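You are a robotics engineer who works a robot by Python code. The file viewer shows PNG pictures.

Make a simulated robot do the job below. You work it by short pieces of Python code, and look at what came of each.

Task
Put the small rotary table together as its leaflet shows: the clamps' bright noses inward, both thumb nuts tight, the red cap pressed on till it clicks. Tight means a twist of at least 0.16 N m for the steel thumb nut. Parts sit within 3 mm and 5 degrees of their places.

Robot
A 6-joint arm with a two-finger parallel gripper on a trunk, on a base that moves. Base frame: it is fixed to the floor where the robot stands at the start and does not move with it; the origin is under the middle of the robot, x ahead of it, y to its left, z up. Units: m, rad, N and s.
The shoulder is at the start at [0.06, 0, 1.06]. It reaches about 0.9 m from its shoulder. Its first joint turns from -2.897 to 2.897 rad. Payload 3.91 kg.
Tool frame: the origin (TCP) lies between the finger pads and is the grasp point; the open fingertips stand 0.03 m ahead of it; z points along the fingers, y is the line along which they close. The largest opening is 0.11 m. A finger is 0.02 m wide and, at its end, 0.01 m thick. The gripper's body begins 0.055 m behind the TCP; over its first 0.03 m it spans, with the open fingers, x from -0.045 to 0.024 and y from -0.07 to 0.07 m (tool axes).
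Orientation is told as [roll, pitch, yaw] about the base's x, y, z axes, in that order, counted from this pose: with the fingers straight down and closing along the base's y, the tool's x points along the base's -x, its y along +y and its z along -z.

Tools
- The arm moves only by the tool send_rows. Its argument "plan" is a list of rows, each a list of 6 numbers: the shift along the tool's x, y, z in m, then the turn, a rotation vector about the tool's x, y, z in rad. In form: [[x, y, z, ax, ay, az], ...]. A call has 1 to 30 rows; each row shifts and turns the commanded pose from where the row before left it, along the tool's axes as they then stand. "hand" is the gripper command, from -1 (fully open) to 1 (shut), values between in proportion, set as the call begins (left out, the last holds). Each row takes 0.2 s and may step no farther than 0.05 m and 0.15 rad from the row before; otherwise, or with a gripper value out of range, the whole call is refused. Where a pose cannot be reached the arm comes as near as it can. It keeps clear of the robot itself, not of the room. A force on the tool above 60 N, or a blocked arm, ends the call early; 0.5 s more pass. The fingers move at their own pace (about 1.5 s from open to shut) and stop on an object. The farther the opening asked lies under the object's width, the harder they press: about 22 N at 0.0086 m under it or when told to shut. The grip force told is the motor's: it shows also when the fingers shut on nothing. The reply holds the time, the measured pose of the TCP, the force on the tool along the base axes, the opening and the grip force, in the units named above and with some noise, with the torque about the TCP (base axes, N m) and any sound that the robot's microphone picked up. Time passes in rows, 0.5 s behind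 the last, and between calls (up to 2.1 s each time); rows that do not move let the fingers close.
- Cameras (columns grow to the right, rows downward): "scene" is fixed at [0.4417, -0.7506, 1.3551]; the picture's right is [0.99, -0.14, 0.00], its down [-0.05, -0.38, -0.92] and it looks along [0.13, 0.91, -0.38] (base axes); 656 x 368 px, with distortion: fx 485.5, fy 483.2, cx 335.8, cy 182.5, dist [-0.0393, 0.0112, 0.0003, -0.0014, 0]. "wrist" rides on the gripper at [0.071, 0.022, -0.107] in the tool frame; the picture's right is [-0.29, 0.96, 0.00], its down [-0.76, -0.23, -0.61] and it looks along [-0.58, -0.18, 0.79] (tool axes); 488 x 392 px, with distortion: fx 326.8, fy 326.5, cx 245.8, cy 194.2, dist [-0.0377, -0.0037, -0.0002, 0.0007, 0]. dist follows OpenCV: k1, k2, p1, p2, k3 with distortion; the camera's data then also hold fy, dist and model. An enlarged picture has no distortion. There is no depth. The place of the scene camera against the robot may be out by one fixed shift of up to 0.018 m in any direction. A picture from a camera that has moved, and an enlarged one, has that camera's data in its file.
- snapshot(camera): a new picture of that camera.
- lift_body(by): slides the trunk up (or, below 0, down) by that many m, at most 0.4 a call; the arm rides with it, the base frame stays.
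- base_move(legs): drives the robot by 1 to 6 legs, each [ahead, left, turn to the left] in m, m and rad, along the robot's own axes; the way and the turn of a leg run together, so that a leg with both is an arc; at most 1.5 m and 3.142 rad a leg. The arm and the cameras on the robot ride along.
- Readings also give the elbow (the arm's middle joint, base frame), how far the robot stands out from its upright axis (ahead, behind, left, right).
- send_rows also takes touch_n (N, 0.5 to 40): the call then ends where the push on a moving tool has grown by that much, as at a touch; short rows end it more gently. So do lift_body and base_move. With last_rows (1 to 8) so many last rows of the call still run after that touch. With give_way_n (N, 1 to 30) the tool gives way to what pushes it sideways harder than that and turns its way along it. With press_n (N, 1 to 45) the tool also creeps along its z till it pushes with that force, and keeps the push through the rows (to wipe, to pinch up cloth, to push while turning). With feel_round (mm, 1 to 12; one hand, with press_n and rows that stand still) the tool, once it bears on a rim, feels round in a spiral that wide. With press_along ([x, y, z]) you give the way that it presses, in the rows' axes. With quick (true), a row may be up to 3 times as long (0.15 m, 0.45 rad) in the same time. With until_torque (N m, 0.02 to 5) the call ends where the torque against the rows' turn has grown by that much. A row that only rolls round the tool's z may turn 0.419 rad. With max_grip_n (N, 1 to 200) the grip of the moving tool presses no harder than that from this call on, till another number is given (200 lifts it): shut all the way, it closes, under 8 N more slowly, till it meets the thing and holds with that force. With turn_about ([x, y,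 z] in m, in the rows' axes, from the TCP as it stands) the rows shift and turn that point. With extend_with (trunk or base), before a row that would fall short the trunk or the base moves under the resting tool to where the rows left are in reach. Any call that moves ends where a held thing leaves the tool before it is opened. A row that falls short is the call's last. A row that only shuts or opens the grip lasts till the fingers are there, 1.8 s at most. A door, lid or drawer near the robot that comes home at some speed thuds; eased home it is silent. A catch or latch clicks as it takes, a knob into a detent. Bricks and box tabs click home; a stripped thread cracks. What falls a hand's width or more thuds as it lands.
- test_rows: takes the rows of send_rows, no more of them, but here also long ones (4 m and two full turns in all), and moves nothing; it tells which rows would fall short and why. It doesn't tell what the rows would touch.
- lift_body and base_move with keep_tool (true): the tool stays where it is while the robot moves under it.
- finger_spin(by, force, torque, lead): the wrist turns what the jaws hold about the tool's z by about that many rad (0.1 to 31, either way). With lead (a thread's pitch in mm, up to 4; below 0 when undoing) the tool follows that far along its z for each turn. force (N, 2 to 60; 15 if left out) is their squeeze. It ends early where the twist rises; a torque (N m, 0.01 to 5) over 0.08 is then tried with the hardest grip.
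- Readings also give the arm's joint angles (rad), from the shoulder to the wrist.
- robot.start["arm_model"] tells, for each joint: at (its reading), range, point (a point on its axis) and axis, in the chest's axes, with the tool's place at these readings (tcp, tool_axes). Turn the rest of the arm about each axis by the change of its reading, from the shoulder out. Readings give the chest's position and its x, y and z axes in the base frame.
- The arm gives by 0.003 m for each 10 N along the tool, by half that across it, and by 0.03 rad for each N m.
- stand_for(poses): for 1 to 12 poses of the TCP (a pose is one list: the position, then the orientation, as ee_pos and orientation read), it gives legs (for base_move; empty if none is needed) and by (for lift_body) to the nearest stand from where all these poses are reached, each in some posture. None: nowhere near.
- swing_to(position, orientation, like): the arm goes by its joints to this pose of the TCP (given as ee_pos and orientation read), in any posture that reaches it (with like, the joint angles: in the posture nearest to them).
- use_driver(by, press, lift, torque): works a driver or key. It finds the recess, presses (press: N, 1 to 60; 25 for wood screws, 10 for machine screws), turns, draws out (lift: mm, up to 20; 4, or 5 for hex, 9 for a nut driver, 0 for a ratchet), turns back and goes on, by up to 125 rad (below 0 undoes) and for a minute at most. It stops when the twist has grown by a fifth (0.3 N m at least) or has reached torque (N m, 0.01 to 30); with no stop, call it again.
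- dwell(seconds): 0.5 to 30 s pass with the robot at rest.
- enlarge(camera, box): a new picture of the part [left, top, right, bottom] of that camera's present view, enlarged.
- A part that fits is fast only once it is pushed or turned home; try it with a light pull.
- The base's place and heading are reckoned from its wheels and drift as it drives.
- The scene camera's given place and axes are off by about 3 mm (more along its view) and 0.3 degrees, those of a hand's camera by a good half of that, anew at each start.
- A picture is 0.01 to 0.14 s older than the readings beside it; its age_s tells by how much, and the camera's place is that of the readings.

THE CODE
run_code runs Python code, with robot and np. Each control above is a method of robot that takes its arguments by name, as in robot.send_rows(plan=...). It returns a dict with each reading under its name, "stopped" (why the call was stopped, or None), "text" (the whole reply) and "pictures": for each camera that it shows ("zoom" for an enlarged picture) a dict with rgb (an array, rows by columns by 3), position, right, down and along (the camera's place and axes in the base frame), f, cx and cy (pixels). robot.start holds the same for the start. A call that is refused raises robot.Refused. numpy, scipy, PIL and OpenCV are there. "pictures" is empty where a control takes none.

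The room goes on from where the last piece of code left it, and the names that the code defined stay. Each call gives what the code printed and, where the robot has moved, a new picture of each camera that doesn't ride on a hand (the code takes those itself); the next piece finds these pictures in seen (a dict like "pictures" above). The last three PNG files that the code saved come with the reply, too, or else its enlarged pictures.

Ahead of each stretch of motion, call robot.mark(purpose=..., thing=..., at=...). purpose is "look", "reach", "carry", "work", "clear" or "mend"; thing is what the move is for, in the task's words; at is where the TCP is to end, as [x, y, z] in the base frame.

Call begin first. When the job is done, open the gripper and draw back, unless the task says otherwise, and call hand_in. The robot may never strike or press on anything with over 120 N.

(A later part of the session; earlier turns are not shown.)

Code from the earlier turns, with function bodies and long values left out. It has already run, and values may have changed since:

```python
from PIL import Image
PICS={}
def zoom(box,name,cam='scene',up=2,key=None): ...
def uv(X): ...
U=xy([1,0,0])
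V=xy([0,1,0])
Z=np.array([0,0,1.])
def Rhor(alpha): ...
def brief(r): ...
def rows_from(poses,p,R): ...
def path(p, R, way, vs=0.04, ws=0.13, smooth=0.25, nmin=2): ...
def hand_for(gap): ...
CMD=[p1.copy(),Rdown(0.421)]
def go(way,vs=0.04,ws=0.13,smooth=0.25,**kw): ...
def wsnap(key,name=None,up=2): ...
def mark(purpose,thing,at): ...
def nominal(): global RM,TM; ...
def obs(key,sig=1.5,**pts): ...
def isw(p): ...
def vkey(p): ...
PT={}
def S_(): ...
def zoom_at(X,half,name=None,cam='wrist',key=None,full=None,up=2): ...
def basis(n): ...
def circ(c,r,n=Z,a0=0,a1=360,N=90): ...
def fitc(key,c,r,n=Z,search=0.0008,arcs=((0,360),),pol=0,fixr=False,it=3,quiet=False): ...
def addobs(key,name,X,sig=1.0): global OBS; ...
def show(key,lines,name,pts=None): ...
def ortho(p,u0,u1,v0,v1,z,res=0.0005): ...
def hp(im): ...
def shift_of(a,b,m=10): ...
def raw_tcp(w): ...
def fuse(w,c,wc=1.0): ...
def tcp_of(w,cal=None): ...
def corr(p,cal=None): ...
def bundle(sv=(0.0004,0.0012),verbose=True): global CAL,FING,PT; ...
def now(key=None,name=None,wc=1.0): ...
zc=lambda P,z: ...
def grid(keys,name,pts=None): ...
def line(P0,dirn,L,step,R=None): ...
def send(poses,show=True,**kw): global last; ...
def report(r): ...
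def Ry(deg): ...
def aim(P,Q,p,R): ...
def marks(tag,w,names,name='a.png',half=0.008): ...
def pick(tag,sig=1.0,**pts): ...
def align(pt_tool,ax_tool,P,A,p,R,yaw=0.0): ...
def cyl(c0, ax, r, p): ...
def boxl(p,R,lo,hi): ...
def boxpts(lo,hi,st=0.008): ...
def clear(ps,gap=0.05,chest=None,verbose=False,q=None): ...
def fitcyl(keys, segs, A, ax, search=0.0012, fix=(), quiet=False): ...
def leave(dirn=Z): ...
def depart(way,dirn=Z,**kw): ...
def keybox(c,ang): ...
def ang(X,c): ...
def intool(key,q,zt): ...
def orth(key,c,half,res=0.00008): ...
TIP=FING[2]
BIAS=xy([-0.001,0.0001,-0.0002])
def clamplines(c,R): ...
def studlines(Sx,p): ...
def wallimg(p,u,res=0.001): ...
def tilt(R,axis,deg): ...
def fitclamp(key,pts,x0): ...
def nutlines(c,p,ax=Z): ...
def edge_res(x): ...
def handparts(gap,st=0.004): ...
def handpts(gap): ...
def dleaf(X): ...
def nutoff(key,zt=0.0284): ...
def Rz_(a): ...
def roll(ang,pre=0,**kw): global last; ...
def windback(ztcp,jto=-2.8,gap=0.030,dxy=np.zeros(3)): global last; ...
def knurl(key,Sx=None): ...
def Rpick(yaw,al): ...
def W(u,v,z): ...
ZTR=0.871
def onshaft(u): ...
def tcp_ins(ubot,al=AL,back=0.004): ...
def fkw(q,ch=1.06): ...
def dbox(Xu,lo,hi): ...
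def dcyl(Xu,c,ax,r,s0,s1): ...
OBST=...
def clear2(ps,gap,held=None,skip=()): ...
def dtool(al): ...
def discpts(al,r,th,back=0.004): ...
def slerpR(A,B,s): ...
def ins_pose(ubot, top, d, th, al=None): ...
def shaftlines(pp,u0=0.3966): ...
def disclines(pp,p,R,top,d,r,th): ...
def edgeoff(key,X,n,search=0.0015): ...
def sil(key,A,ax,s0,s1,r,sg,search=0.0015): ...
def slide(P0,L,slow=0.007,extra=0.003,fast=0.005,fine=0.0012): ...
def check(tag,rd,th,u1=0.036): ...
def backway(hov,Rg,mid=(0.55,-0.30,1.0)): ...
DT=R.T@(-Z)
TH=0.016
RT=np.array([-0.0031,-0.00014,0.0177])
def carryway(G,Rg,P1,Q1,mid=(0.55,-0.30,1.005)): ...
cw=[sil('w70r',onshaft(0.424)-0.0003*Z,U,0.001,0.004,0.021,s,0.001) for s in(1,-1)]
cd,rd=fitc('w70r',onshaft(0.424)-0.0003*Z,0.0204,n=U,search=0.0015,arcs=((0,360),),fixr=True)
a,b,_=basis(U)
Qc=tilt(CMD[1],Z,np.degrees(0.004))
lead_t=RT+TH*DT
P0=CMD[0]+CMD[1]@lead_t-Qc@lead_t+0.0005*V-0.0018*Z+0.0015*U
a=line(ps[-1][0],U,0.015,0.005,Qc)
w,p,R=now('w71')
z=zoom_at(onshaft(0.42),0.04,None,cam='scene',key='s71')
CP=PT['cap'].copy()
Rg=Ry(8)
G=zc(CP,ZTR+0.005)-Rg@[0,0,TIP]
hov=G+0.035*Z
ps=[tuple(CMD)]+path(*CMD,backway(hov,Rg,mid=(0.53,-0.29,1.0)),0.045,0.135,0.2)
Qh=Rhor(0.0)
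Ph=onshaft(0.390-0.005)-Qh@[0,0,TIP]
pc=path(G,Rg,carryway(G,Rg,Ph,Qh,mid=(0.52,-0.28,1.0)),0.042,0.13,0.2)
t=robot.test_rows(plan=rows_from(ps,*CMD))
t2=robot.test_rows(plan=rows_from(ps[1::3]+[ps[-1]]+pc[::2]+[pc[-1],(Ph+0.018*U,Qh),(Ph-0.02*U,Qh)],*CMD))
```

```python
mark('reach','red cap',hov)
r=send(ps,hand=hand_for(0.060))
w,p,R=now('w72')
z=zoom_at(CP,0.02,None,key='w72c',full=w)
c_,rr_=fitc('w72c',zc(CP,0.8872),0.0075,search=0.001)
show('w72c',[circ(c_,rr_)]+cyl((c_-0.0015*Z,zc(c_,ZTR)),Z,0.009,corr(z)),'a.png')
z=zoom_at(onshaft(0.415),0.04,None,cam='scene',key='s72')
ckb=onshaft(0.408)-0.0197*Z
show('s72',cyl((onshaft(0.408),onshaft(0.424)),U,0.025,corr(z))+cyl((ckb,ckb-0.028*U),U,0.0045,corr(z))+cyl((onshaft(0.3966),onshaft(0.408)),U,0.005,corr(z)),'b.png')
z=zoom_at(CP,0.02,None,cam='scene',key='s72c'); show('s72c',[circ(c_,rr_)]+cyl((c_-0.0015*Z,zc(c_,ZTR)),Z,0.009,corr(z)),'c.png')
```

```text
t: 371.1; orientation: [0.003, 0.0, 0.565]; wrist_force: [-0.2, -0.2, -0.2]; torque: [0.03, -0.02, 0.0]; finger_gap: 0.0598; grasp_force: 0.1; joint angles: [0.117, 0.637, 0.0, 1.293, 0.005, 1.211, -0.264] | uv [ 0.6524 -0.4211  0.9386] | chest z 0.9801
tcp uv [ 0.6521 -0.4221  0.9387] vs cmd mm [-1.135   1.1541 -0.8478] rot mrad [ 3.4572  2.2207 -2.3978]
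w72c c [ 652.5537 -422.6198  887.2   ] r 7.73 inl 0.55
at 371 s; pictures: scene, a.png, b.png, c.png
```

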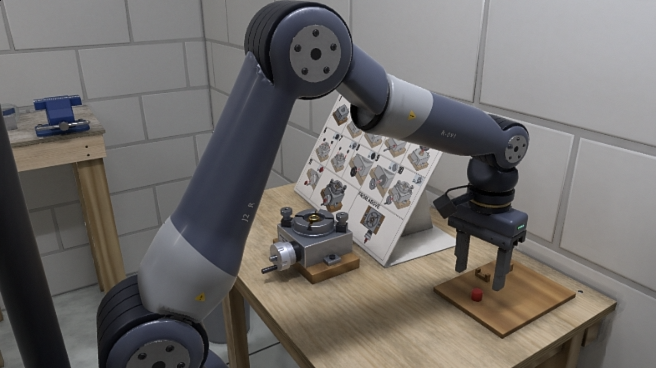

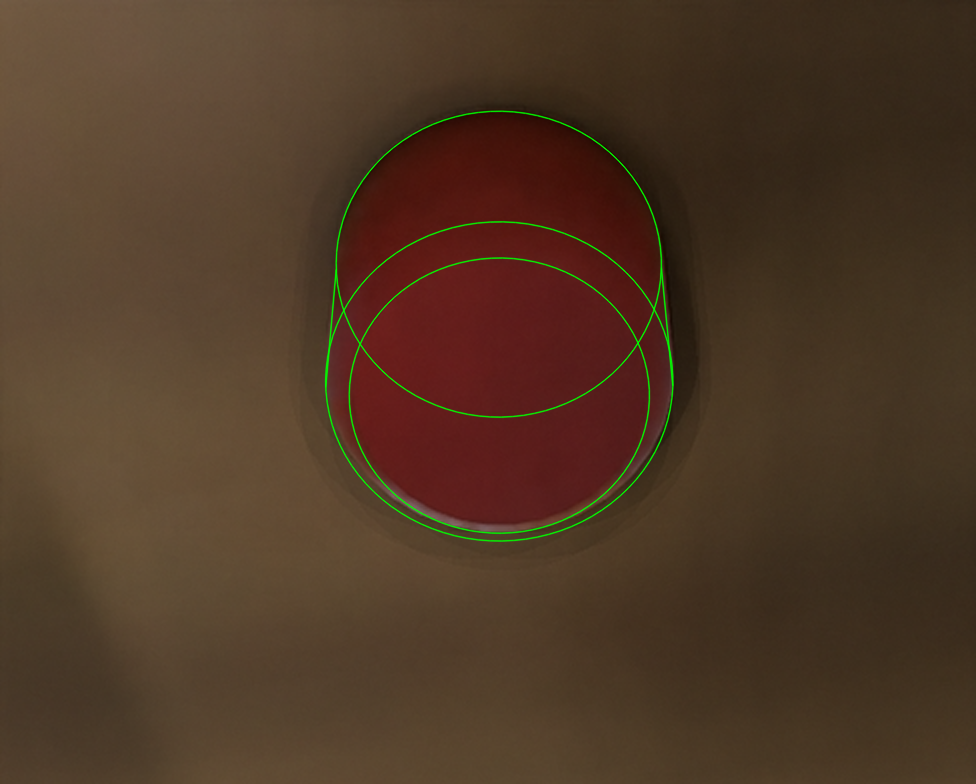

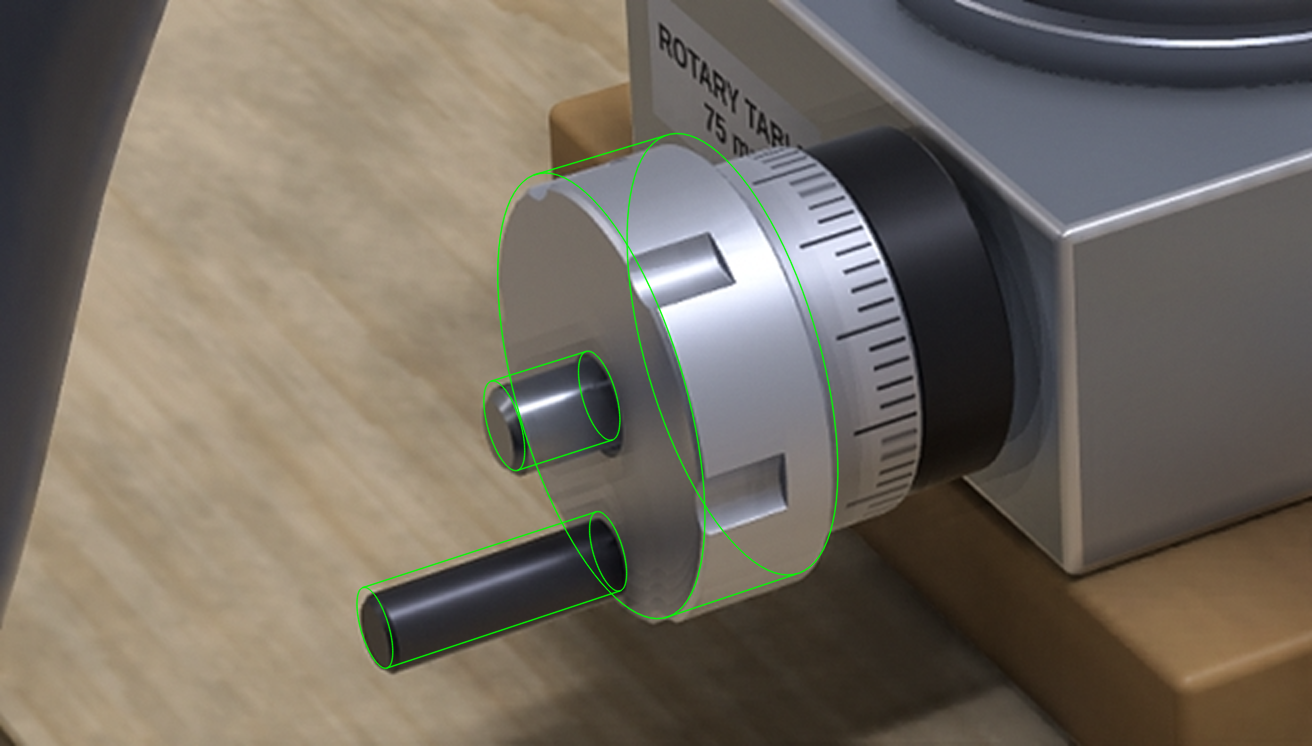

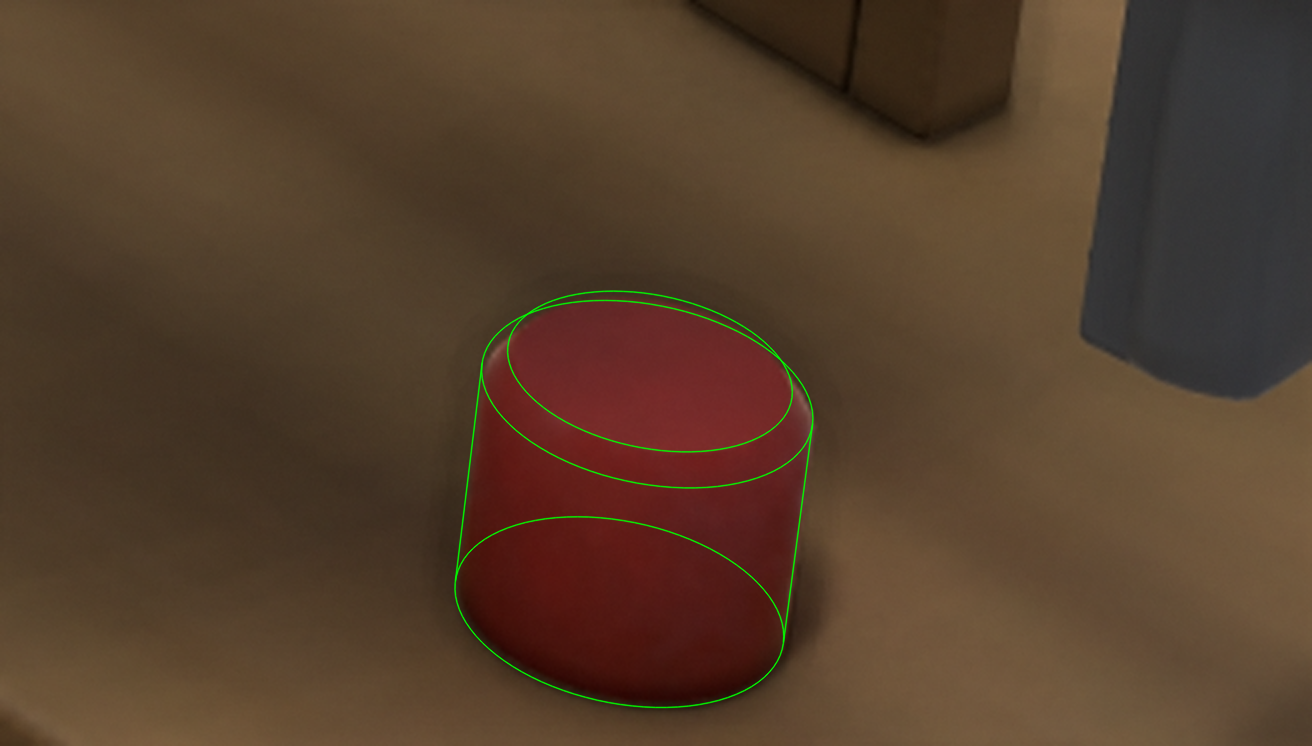

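```python
CP=zc(c_-0.0002*U,0.887)
G=zc(CP,ZTR+0.0055)-Rg@[0,0,TIP]
Pn,Qn=aim(G,Rg,p,R)
mark('reach','red cap',G)
r=go([(Pn,Qn)],vs=0.012,hand=hand_for(0.030))
w,p,R=now('w73')
z=zoom_at(CP-0.004*Z,0.02,None,key='w73c',full=w)
print('in tool',R.T@(CP-p)*1000)
show('w73c',[circ(CP,0.0075)]+cyl((CP-0.0015*Z,zc(CP,ZTR)),Z,0.009,corr(z)),'a.png')
```

```text
t: 372.6; orientation: [0.001, -0.002, 0.56]; wrist_force: [0.0, 0.1, -0.1]; torque: [-0.01, 0.0, -0.02]; finger_gap: 0.0301; grasp_force: 0.0; joint angles: [0.119, 0.679, 0.0, 1.339, 0.0, 1.122, -0.26] | uv [ 0.6506 -0.4236  0.905 ] | chest z 0.9801
tcp uv [ 0.6515 -0.4236  0.9051] vs cmd mm [-2.0071  0.149  -0.6132] rot mrad [ 4.8982  1.8792 -8.8215]
in tool [-0.9789  0.8616 18.1001]
at 373 s; pictures: scene, a.png
```

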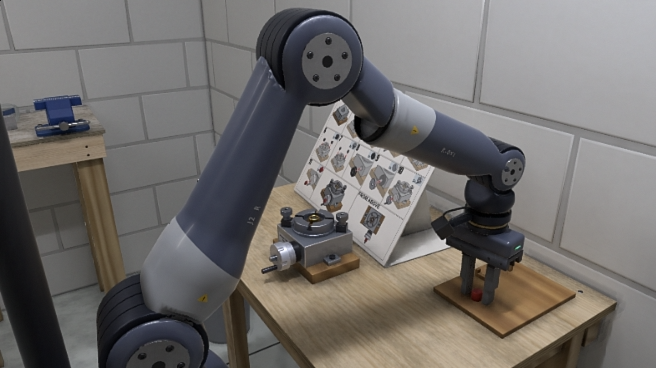

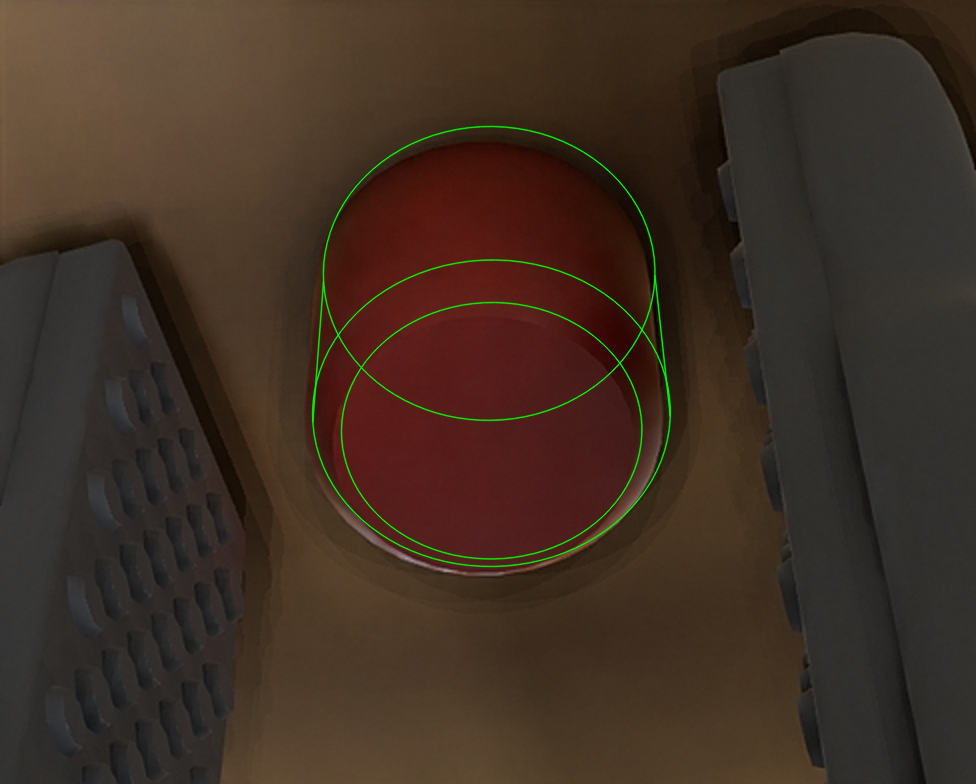

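```python
Pn=CMD[0]+CMD[1]@np.array([-0.0012,0.0003,0])
r=send([(Pn,CMD[1])]*3,hand=1.0)
w,p,R=now('w74')
z=zoom_at(CP-0.004*Z,0.02,'b.png',key='w74c',full=w)
c_,rr_=fitc('w74c',CP,0.0075,search=0.001,fixr=True,it=4)
RT=R.T@(c_-p); DT=R.T@(-Z); TH=0.016; print('top in tool',RT*1000,DT)
show('w74c',[circ(c_,0.0075)]+cyl((c_-0.0015*Z,zc(c_,ZTR)),Z,0.009,corr(z)),'a.png')
```

```text
t: 373.3; orientation: [0.001, 0.0, 0.56]; wrist_force: [0.3, -1.0, 0.2]; mean force: [-0.25, -0.08, 0.13]; torque: [-0.03, -0.03, 0.01]; finger_gap: 0.0175; grasp_force: 22.0; joint angles: [0.117, 0.681, 0.0, 1.333, 0.0, 1.126, -0.258] | uv [ 0.6524 -0.4242  0.9043] | chest z 0.9801
tcp uv [ 0.6523 -0.4236  0.9045] vs cmd mm [-2.3171 -0.3382 -1.2005] rot mrad [ 4.1958  2.4297 -8.6844]
w74c c [ 653.1919 -423.5979  887.    ] r 7.50 inl 0.71
top in tool [-0.8697 -0.0822 17.5098] [ 0.0002 -0.0007  1.    ]
at 373 s; pictures: scene, b.png, a.png
```

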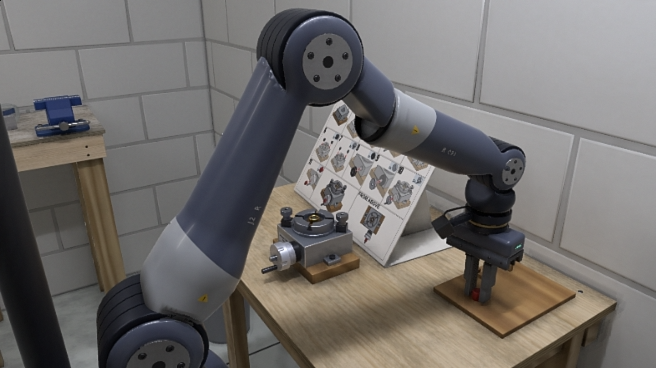

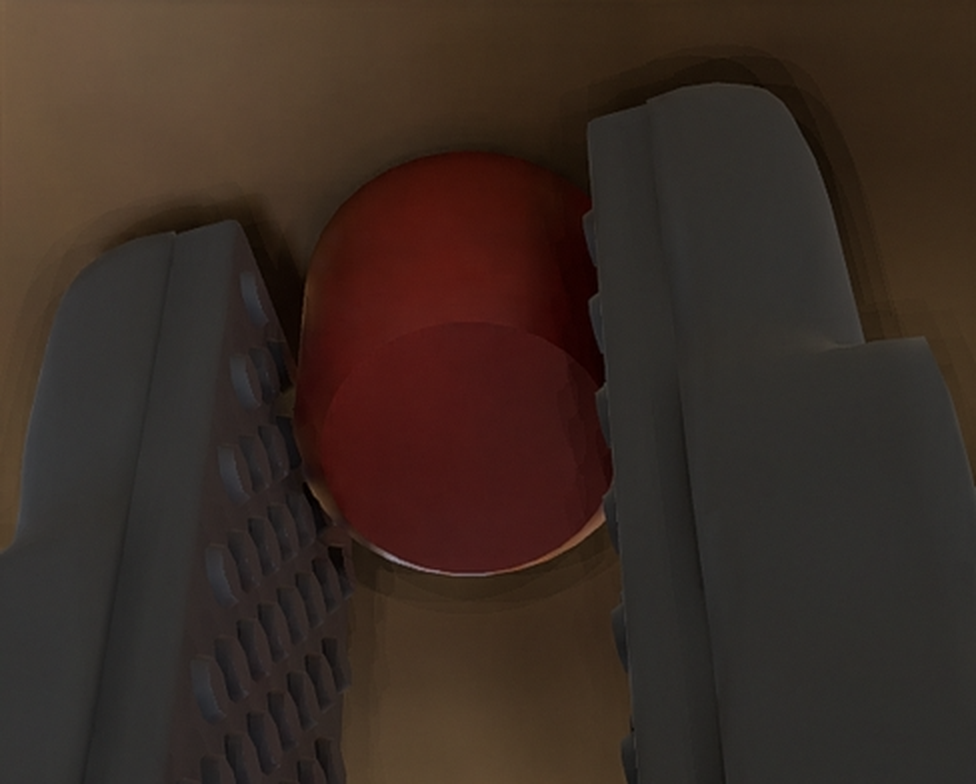

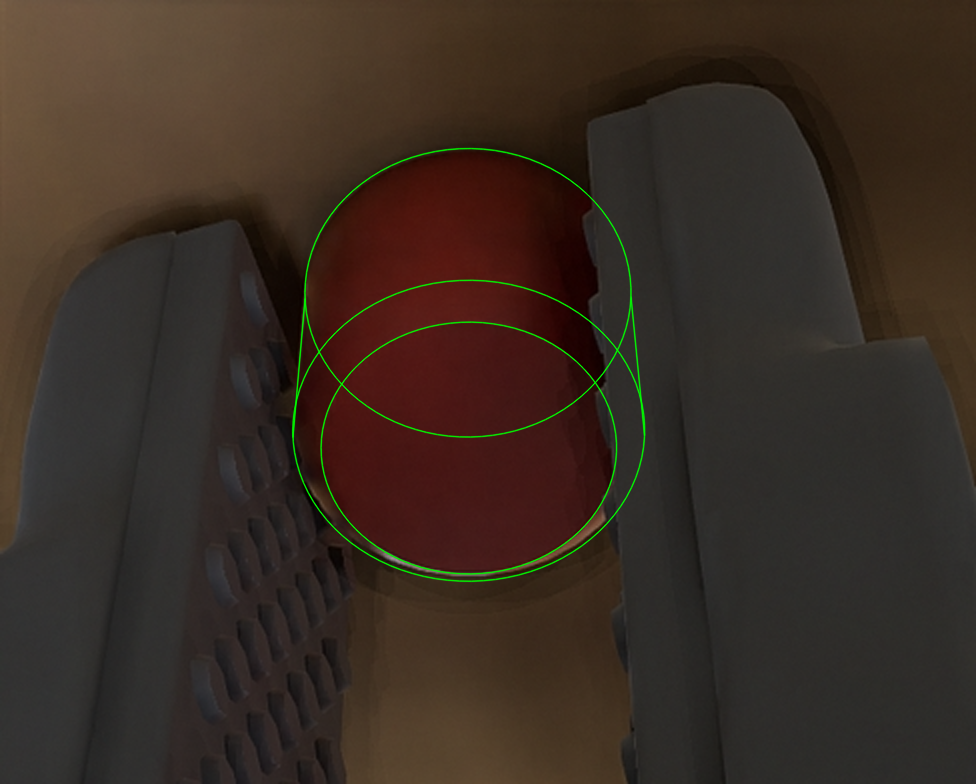

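```python
P1,Q1=ins_pose(0.391,RT,DT,TH)
BH=BIAS+0.0002*V+0.0004*Z
def carryway(G,Rg,P1,Q1,mid=(0.52,-0.28,0.995)):
    return [(G+0.04*Z,Rg),(W(*mid),slerpR(Rg,Q1,0.28)),(W(0.385,-0.19,0.975),slerpR(Rg,Q1,0.72)),(P1-0.010*U+0.012*Z,Q1),(P1,Q1)]
ps=path(*CMD,carryway(CMD[0],CMD[1],P1-BH,Q1),0.042,0.135,0.2)
print(len(ps)); clear2(ps[1:-1],0.018,discpts(0,0.009,0.016,0.005),skip=('cap',)); clear(ps,0.018)
t=robot.test_rows(plan=rows_from(ps+[(P1+0.02*U,Q1)],*CMD)); print(t['text'])
if t['text'].startswith('every'):
    mark('carry','red cap',P1)
    r=send(ps)
    w,p,R=now('w75')
    def caplines(pp,p,R): 
        a=p+R@RT; ax=R@DT; return [circ(a,0.0075,ax)]+cyl((a+0.0015*ax,a+TH*ax),ax,0.009,pp)
    def stub(pp): return cyl((onshaft(0.3975),onshaft(0.408)),U,0.005,pp)+[circ(onshaft(0.3966),0.004,U),circ(onshaft(0.408)-0.0003*Z,0.0244,U)]
    z=zoom_at(onshaft(0.398),0.03,None,key='w75r',full=w); show('w75r',stub(corr(z))+caplines(corr(z),p,R),'a.png')
    z=zoom_at(onshaft(0.395),0.025,None,cam='scene',key='s75'); show('s75',stub(corr(z))+caplines(corr(z),p,R),'b.png')
    lead=p+R@(RT+TH*DT); print('lead',uv(lead),'axis',uv(R@DT))
```

```text
26
{'shaft': (0.0112, 23), 'tray': (0.0389, 0), 'ring': (0.0375, 19), 'dial': (0.0262, 19), 'wheel': (0.0106, 20)}
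26 rows; clear: leaflet-hand 0.069 leaflet-forearm 0.107 wall 0.158 table 0.004 ikerr 0.0000 q end [-1.61  0.86  2.41 -1.54  1.57  0.13]
every row is in reach
t: 379.5; orientation: [-2.045, 1.566, 1.517]; wrist_force: [0.0, -0.2, -0.3]; torque: [0.01, -0.03, 0.06]; finger_gap: 0.0175; grasp_force: 22.1; joint angles: [-1.602, 0.864, 0.0, 2.396, -1.536, 1.569, 0.126] | uv [ 0.3593 -0.1752  0.9089] | chest z 0.9799
tcp uv [ 0.3585 -0.1761  0.9094] vs cmd mm [-0.0236  1.3104 -0.5312] rot mrad [ 5.7367 -0.6589 -8.4081]
lead [ 0.392  -0.1763  0.9086] axis [ 1.     -0.0084  0.003 ]
at 380 s; pictures: scene, a.png, b.png
```

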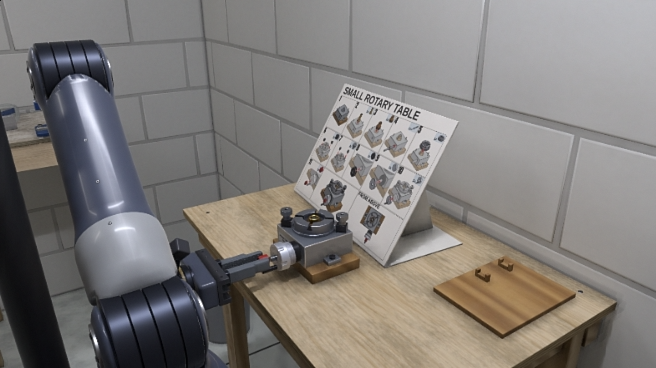

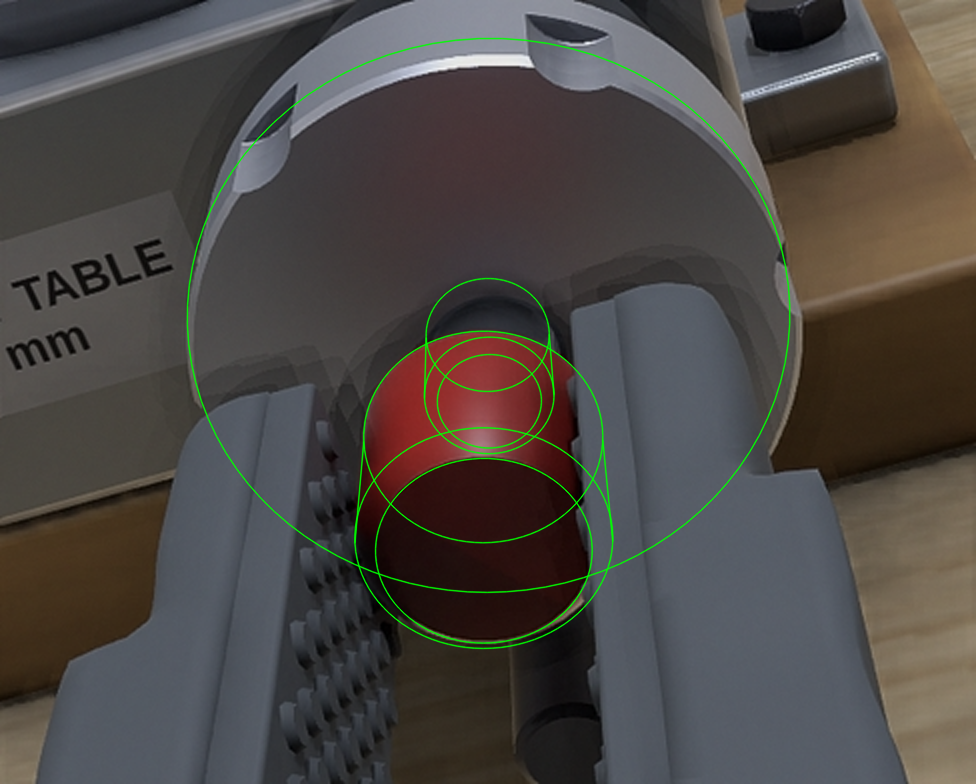

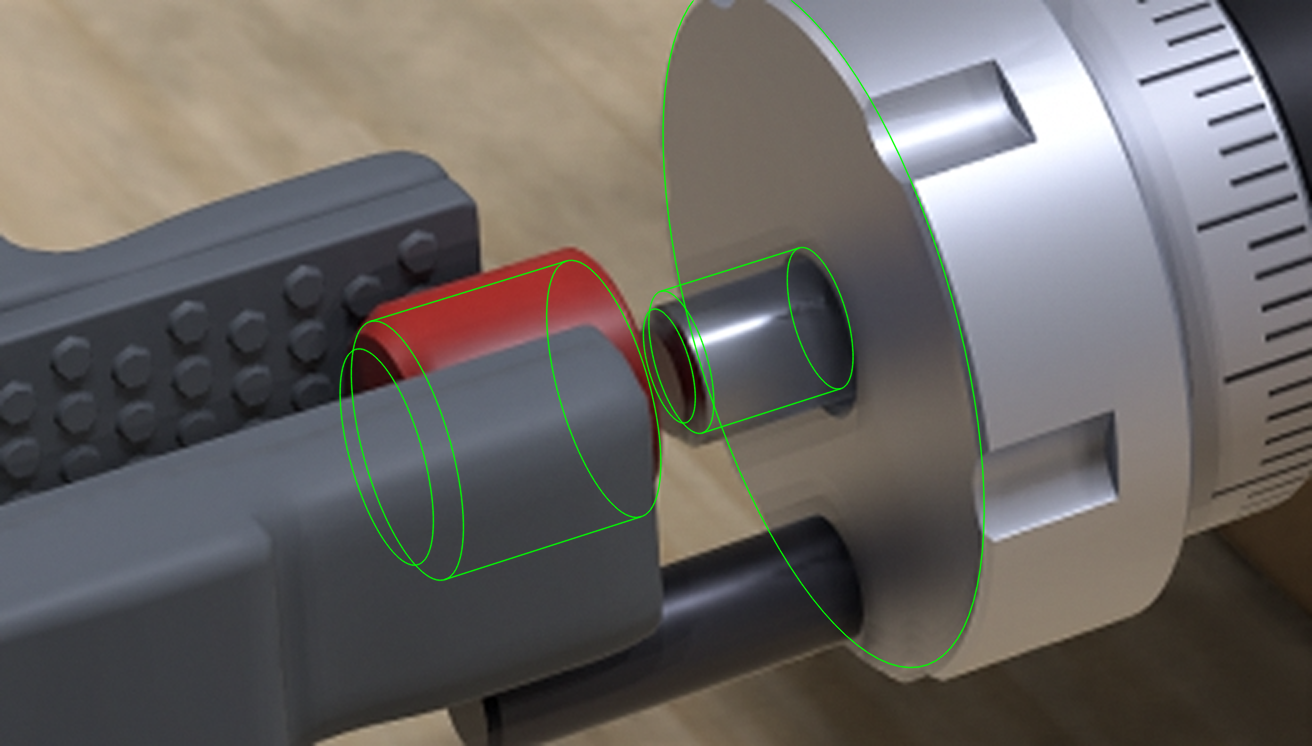

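```python
a=[sil('s75',onshaft(0.3966),U,0.002,0.008,0.005,s,0.0012) for s in(1,-1)]; print('scene stub',a[0][0]*1e3,a[1][0]*1e3,uv(a[0][1]))
b=sil('s75',lead,R@DT,-0.012,-0.002,0.009,1); print('scene cap top',b[0]*1e3)
b1=sil('s75',lead,R@DT,-0.013,-0.010,0.009,1); b2=sil('s75',lead,R@DT,-0.004,-0.001,0.009,1); print(b1[0]*1e3,b2[0]*1e3)
cwh,rwh=fitc('w75r',onshaft(0.408)-0.0022*Z-0.0005*V,0.0244,n=U,search=0.0008,fixr=True,it=4,arcs=((-20,200),))
cc,rc=fitc('w75r',p+R@RT,0.0075,n=R@DT,search=0.0006,fixr=True); print('cap in tool',R.T@(cc-p)*1000)
show('w75r',[circ(cwh,rwh,U),circ(cwh,0.0059,U),circ(cc,rc,R@DT)],'a.png')
pp=corr(PICS['w75r']); nw=np.cross(U,onshaft(0.40)-pp['position']); nw/=np.linalg.norm(nw); nw*=np.sign(nw@V); ns=a[0][1]
dm=lead-onshaft(lead@U)
rel=[dm@ns+b[0]-(a[0][0]+a[1][0])/2, (lead+(cc-p-R@RT)-(cwh+0.0003*Z))@nw]
x=np.linalg.solve([[ns@V,ns@Z],[nw@V,nw@Z]],rel); print('cap minus shaft v,z mm',x*1000,uv(nw))
```

```text
scene stub -0.8799999999999999 -0.7799999999999999 [-0.      0.5463  0.8376]
scene cap top 0.9000000000000002
0.925 0.8500000000000001
w75r c [ 408.     -176.9705  906.8379] r 24.40 inl 0.62
w75r c [ 375.9783 -176.1779  908.6603] r 7.50 inl 0.78
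cap in tool [-0.7435 -0.0543 17.5098]
cap minus shaft v,z mm [0.6875 1.4632] [0.     0.9635 0.2676]
at 380 s; pictures: a.png
```

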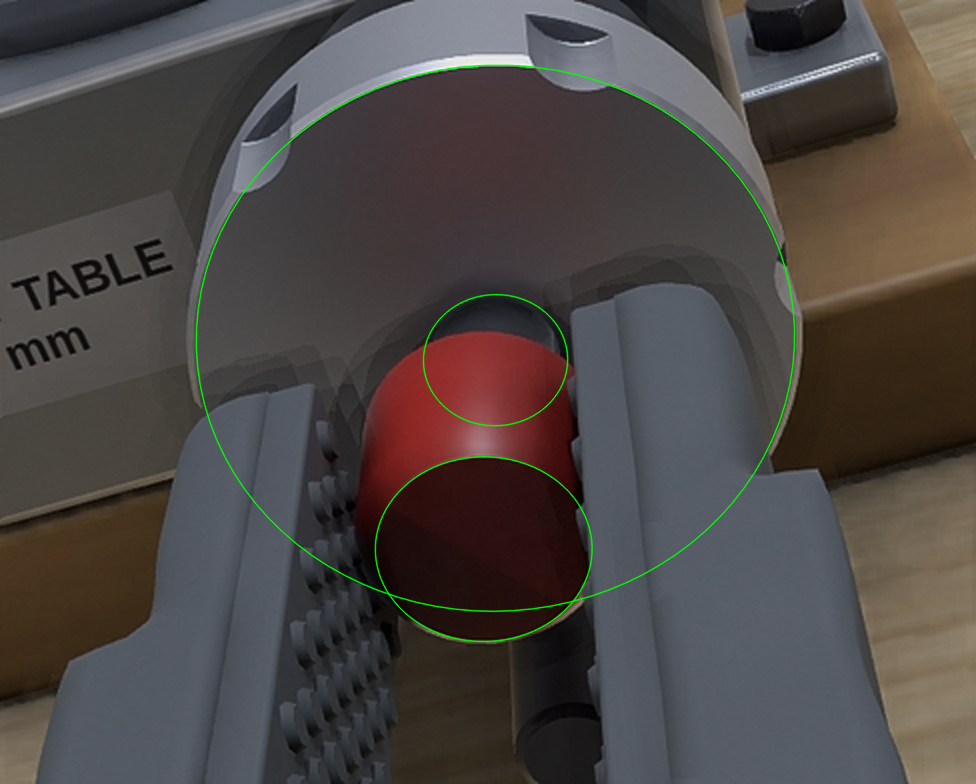

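```python
AX=(U+0.008*Z); AX/=np.linalg.norm(AX); lead_t=RT+TH*DT
Pn,Qn=align(lead_t,DT,lead-x[0]*V-x[1]*Z+0.0015*U,AX,p,R)
mark('work','red cap',p+0.016*U)
ps=[(Pn,Qn)]+line(Pn,AX,0.0195,0.0013,Qn)
r=send(ps,touch_n=10)
w,p,R=now('w76')
z=zoom_at(onshaft(0.40),0.03,None,key='w76r',full=w); show('w76r',caplines(corr(z),p,R),'a.png')
z=zoom_at(onshaft(0.40),0.025,'b.png',cam='scene',key='s76')
lead=p+R@(RT+TH*DT); print('lead',uv(lead),'axis',uv(R@DT)); print(r['text'])
```

```text
t: 383.0; orientation: [-2.569, 1.563, 0.998]; wrist_force: [0.2, 0.0, 2.5]; torque: [0.01, -0.1, -0.01]; finger_gap: 0.0175; grasp_force: 22.0; joint angles: [-1.527, 0.878, 0.0, 2.402, -1.62, 1.583, 0.143]; heard: snap; stopped in row 15: the force on the tool changed by as much as was asked; the commanded pose now lies on the row's line, as far along as the tool got | uv [ 0.3727 -0.1768  0.9068] | chest z 0.9799
tcp uv [ 0.3727 -0.1772  0.9073] vs cmd mm [-1.0764  1.2012 -1.039 ] rot mrad [ 4.5944 -0.4434 -9.3713]
lead [ 0.4062 -0.1771  0.9067] axis [ 1.     -0.001   0.0074]
t: 383.0
ee_pos: [0.4125, -0.0063, 0.9068]
orientation: [-2.569, 1.563, 0.998]
wrist_force: [0.2, 0.0, 2.5]
torque: [0.01, -0.1, -0.01]
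finger_gap: 0.0175
grasp_force: 22.0
joint angles: [-1.527, 0.878, 0.0, 2.402, -1.62, 1.583, 0.143]
elbow: [0.1946, -0.0199, 1.2342]
joints allow a turn about the tool's z of: [2.269, -3.142]
trunk travel left (down, up): [-0.42, 0.17]
robot x, y, heading: [0.2426, -0.2872, 0.421]
stands out: [0.303, 0.296, 0.331, 0.296]
chest position: [0.2384, -0.2874, 0.9799]
chest axes: [[0.9128, 0.4085, 0.0003], [-0.4085, 0.9128, -0.0012], [-0.0008, 0.001, 1.0]]
heard: snap
stopped in row 15: the force on the tool changed by as much as was asked; the commanded pose now lies on the row's line, as far along as the tool got
at 383 s; pictures: scene, a.png, b.png
```

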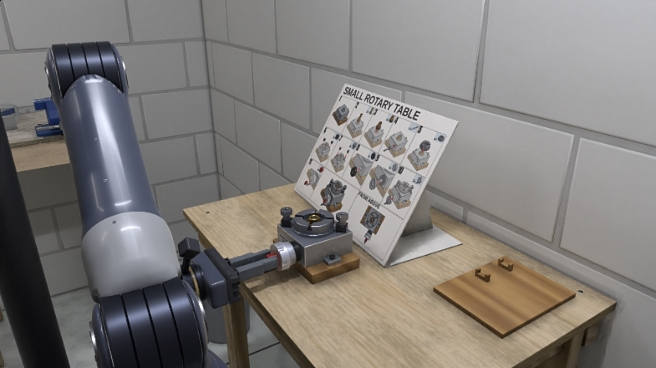

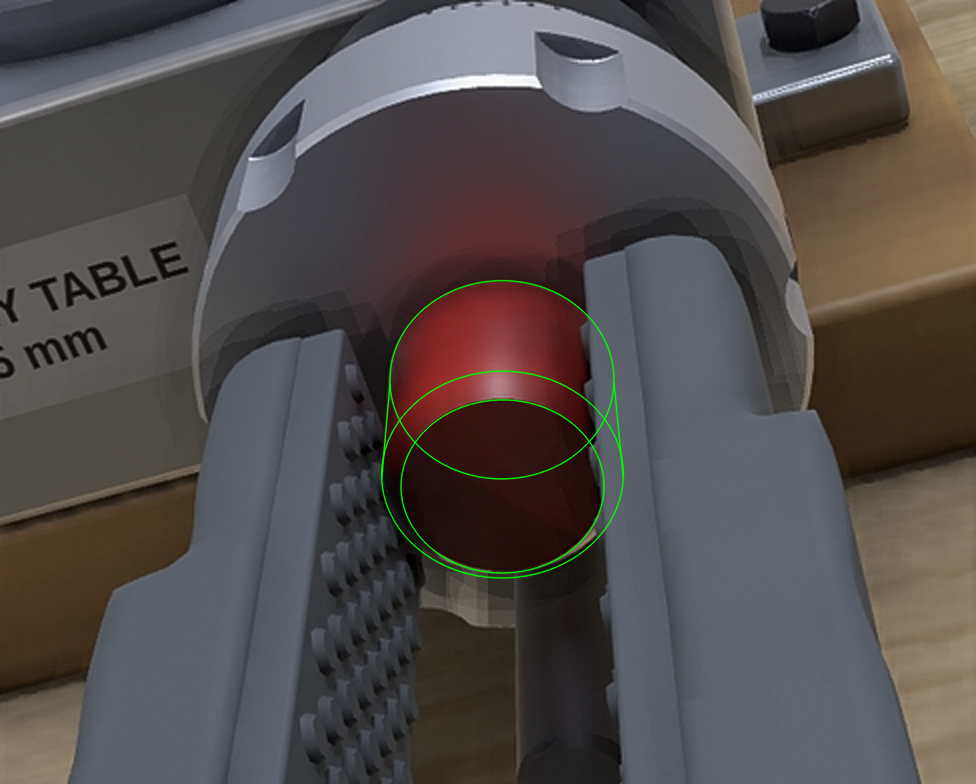

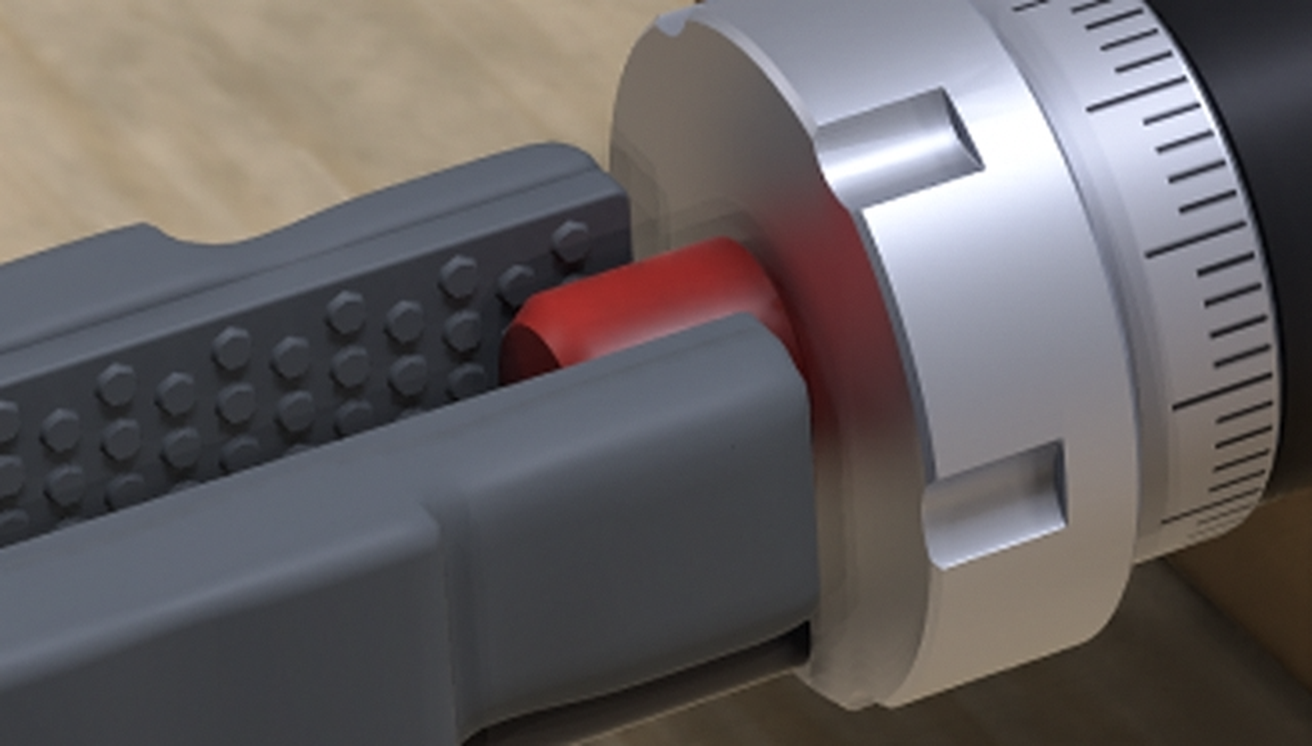

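```python
box=[262,236,306,272]
z0=zoom(box,None,'scene',key='s76b')
mark('work','red cap',p-0.002*U)
r=send(line(CMD[0],-AX,0.003,0.0005),touch_n=4); print(r['text'])
z1=zoom(box,None,'scene',key='s77b')
w,p,R=now('w77')
Image.fromarray(np.vstack([z0['rgb'],z1['rgb']])).resize((z0['rgb'].shape[1]*3//2,z0['rgb'].shape[0]*3),Image.LANCZOS).save('a.png')
d=np.abs(z0['rgb'].astype(float)-z1['rgb']).mean(2); Image.fromarray(np.clip(d*5,0,255).astype(np.uint8)).resize((d.shape[1]*2,d.shape[0]*2)).save('b.png')
```

```text
t: 384.9; orientation: [-2.899, 1.564, 0.671]; wrist_force: [-0.5, -0.7, 0.4]; torque: [-0.03, -0.09, -0.04]; finger_gap: 0.0175; grasp_force: 22.1; joint angles: [-1.538, 0.88, 0.0, 2.402, -1.609, 1.583, 0.143]; stopped in row 6: the force on the tool changed by as much as was asked; the commanded pose now lies on the row's line, as far along as the tool got | uv [ 0.3712 -0.1769  0.9072] | chest z 0.9799
t: 384.9
ee_pos: [0.4111, -0.007, 0.9072]
orientation: [-2.899, 1.564, 0.671]
wrist_force: [-0.5, -0.7, 0.4]
torque: [-0.03, -0.09, -0.04]
finger_gap: 0.0175
grasp_force: 22.1
joint angles: [-1.538, 0.88, 0.0, 2.402, -1.609, 1.583, 0.143]
elbow: [0.1963, -0.0219, 1.2378]
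joints allow a turn about the tool's z of: [2.269, -3.142]
trunk travel left (down, up): [-0.42, 0.17]
robot x, y, heading: [0.2424, -0.2873, 0.421]
stands out: [0.301, 0.296, 0.331, 0.296]
chest position: [0.2381, -0.2875, 0.9799]
chest axes: [[0.9127, 0.4087, 0.0004], [-0.4087, 0.9127, -0.0012], [-0.0008, 0.001, 1.0]]
stopped in row 6: the force on the tool changed by as much as was asked; the commanded pose now lies on the row's line, as far along as the tool got
tcp uv [ 0.3706 -0.1771  0.9078] vs cmd mm [-1.602   1.2717 -0.5876] rot mrad [ 3.0431 -1.4515 -8.4477]
at 385 s; pictures: scene, a.png, b.png
```

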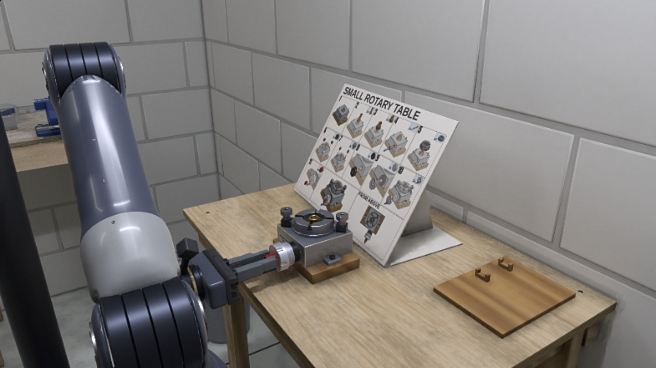

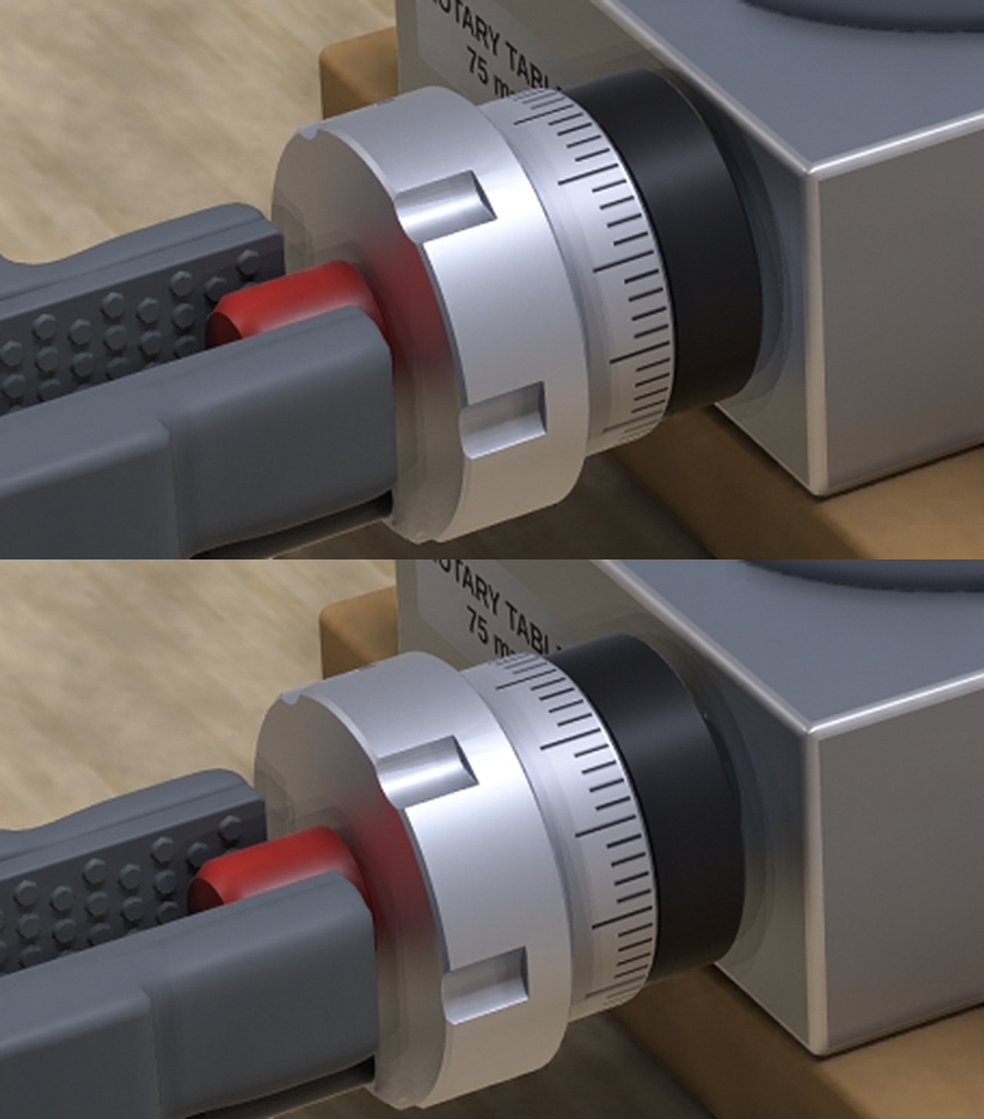

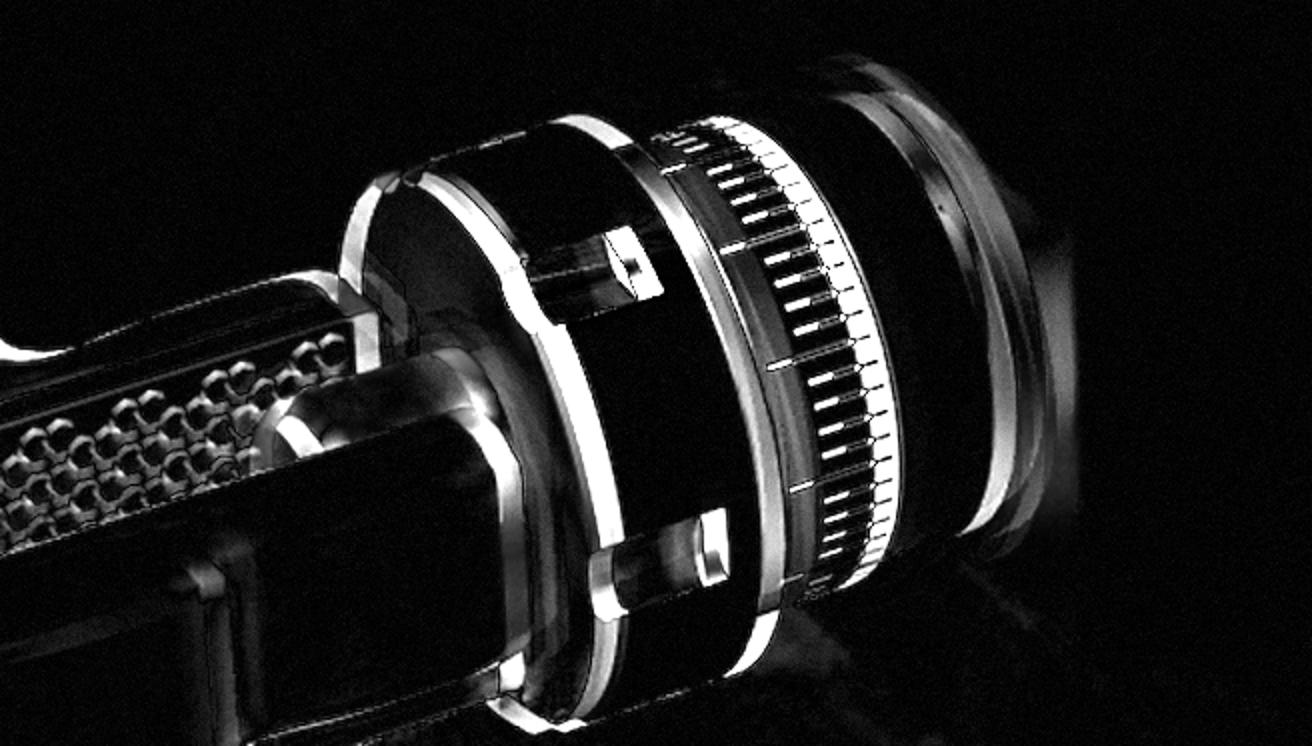

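```python
mark('work','red cap',p+0.0025*U)
r=send(line(CMD[0],AX,0.007,0.0007),touch_n=9); print(r['text'].split('\n')[-2:])
z1=zoom(box,None,'scene',key='s78b')
w,p,R=now('w78')
Image.fromarray(np.vstack([z0['rgb'],z1['rgb']])).resize((z0['rgb'].shape[1]*3//2,z0['rgb'].shape[0]*3),Image.LANCZOS).save('a.png')
d=np.abs(z0['rgb'].astype(float)-z1['rgb']).mean(2); Image.fromarray(np.clip(d*5,0,255).astype(np.uint8)).resize((d.shape[1]*2,d.shape[0]*2)).save('b.png')
```

```text
t: 387.2; orientation: [-2.809, 1.564, 0.759]; wrist_force: [-2.2, -2.0, 1.3]; torque: [-0.05, -0.02, -0.01]; finger_gap: 0.0175; grasp_force: 21.9; joint angles: [-1.525, 0.88, 0.0, 2.4, -1.62, 1.585, 0.141]; stopped in row 9: the force on the tool changed by as much as was asked; the commanded pose now lies on the row's line, as far along as the tool got | uv [ 0.3733 -0.1765  0.9073] | chest z 0.9799
['chest axes: [[0.9128, 0.4084, 0.0004], [-0.4084, 0.9128, -0.0012], [-0.0009, 0.0009, 1.0]]', "stopped in row 9: the force on the tool changed by as much as was asked; the commanded pose now lies on the row's line, as far along as the tool got"]
tcp uv [ 0.3731 -0.1773  0.9076] vs cmd mm [-1.2348  1.1003 -0.7518] rot mrad [ 3.4947 -0.1936 -9.851 ]
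at 387 s; pictures: scene, a.png, b.png
```

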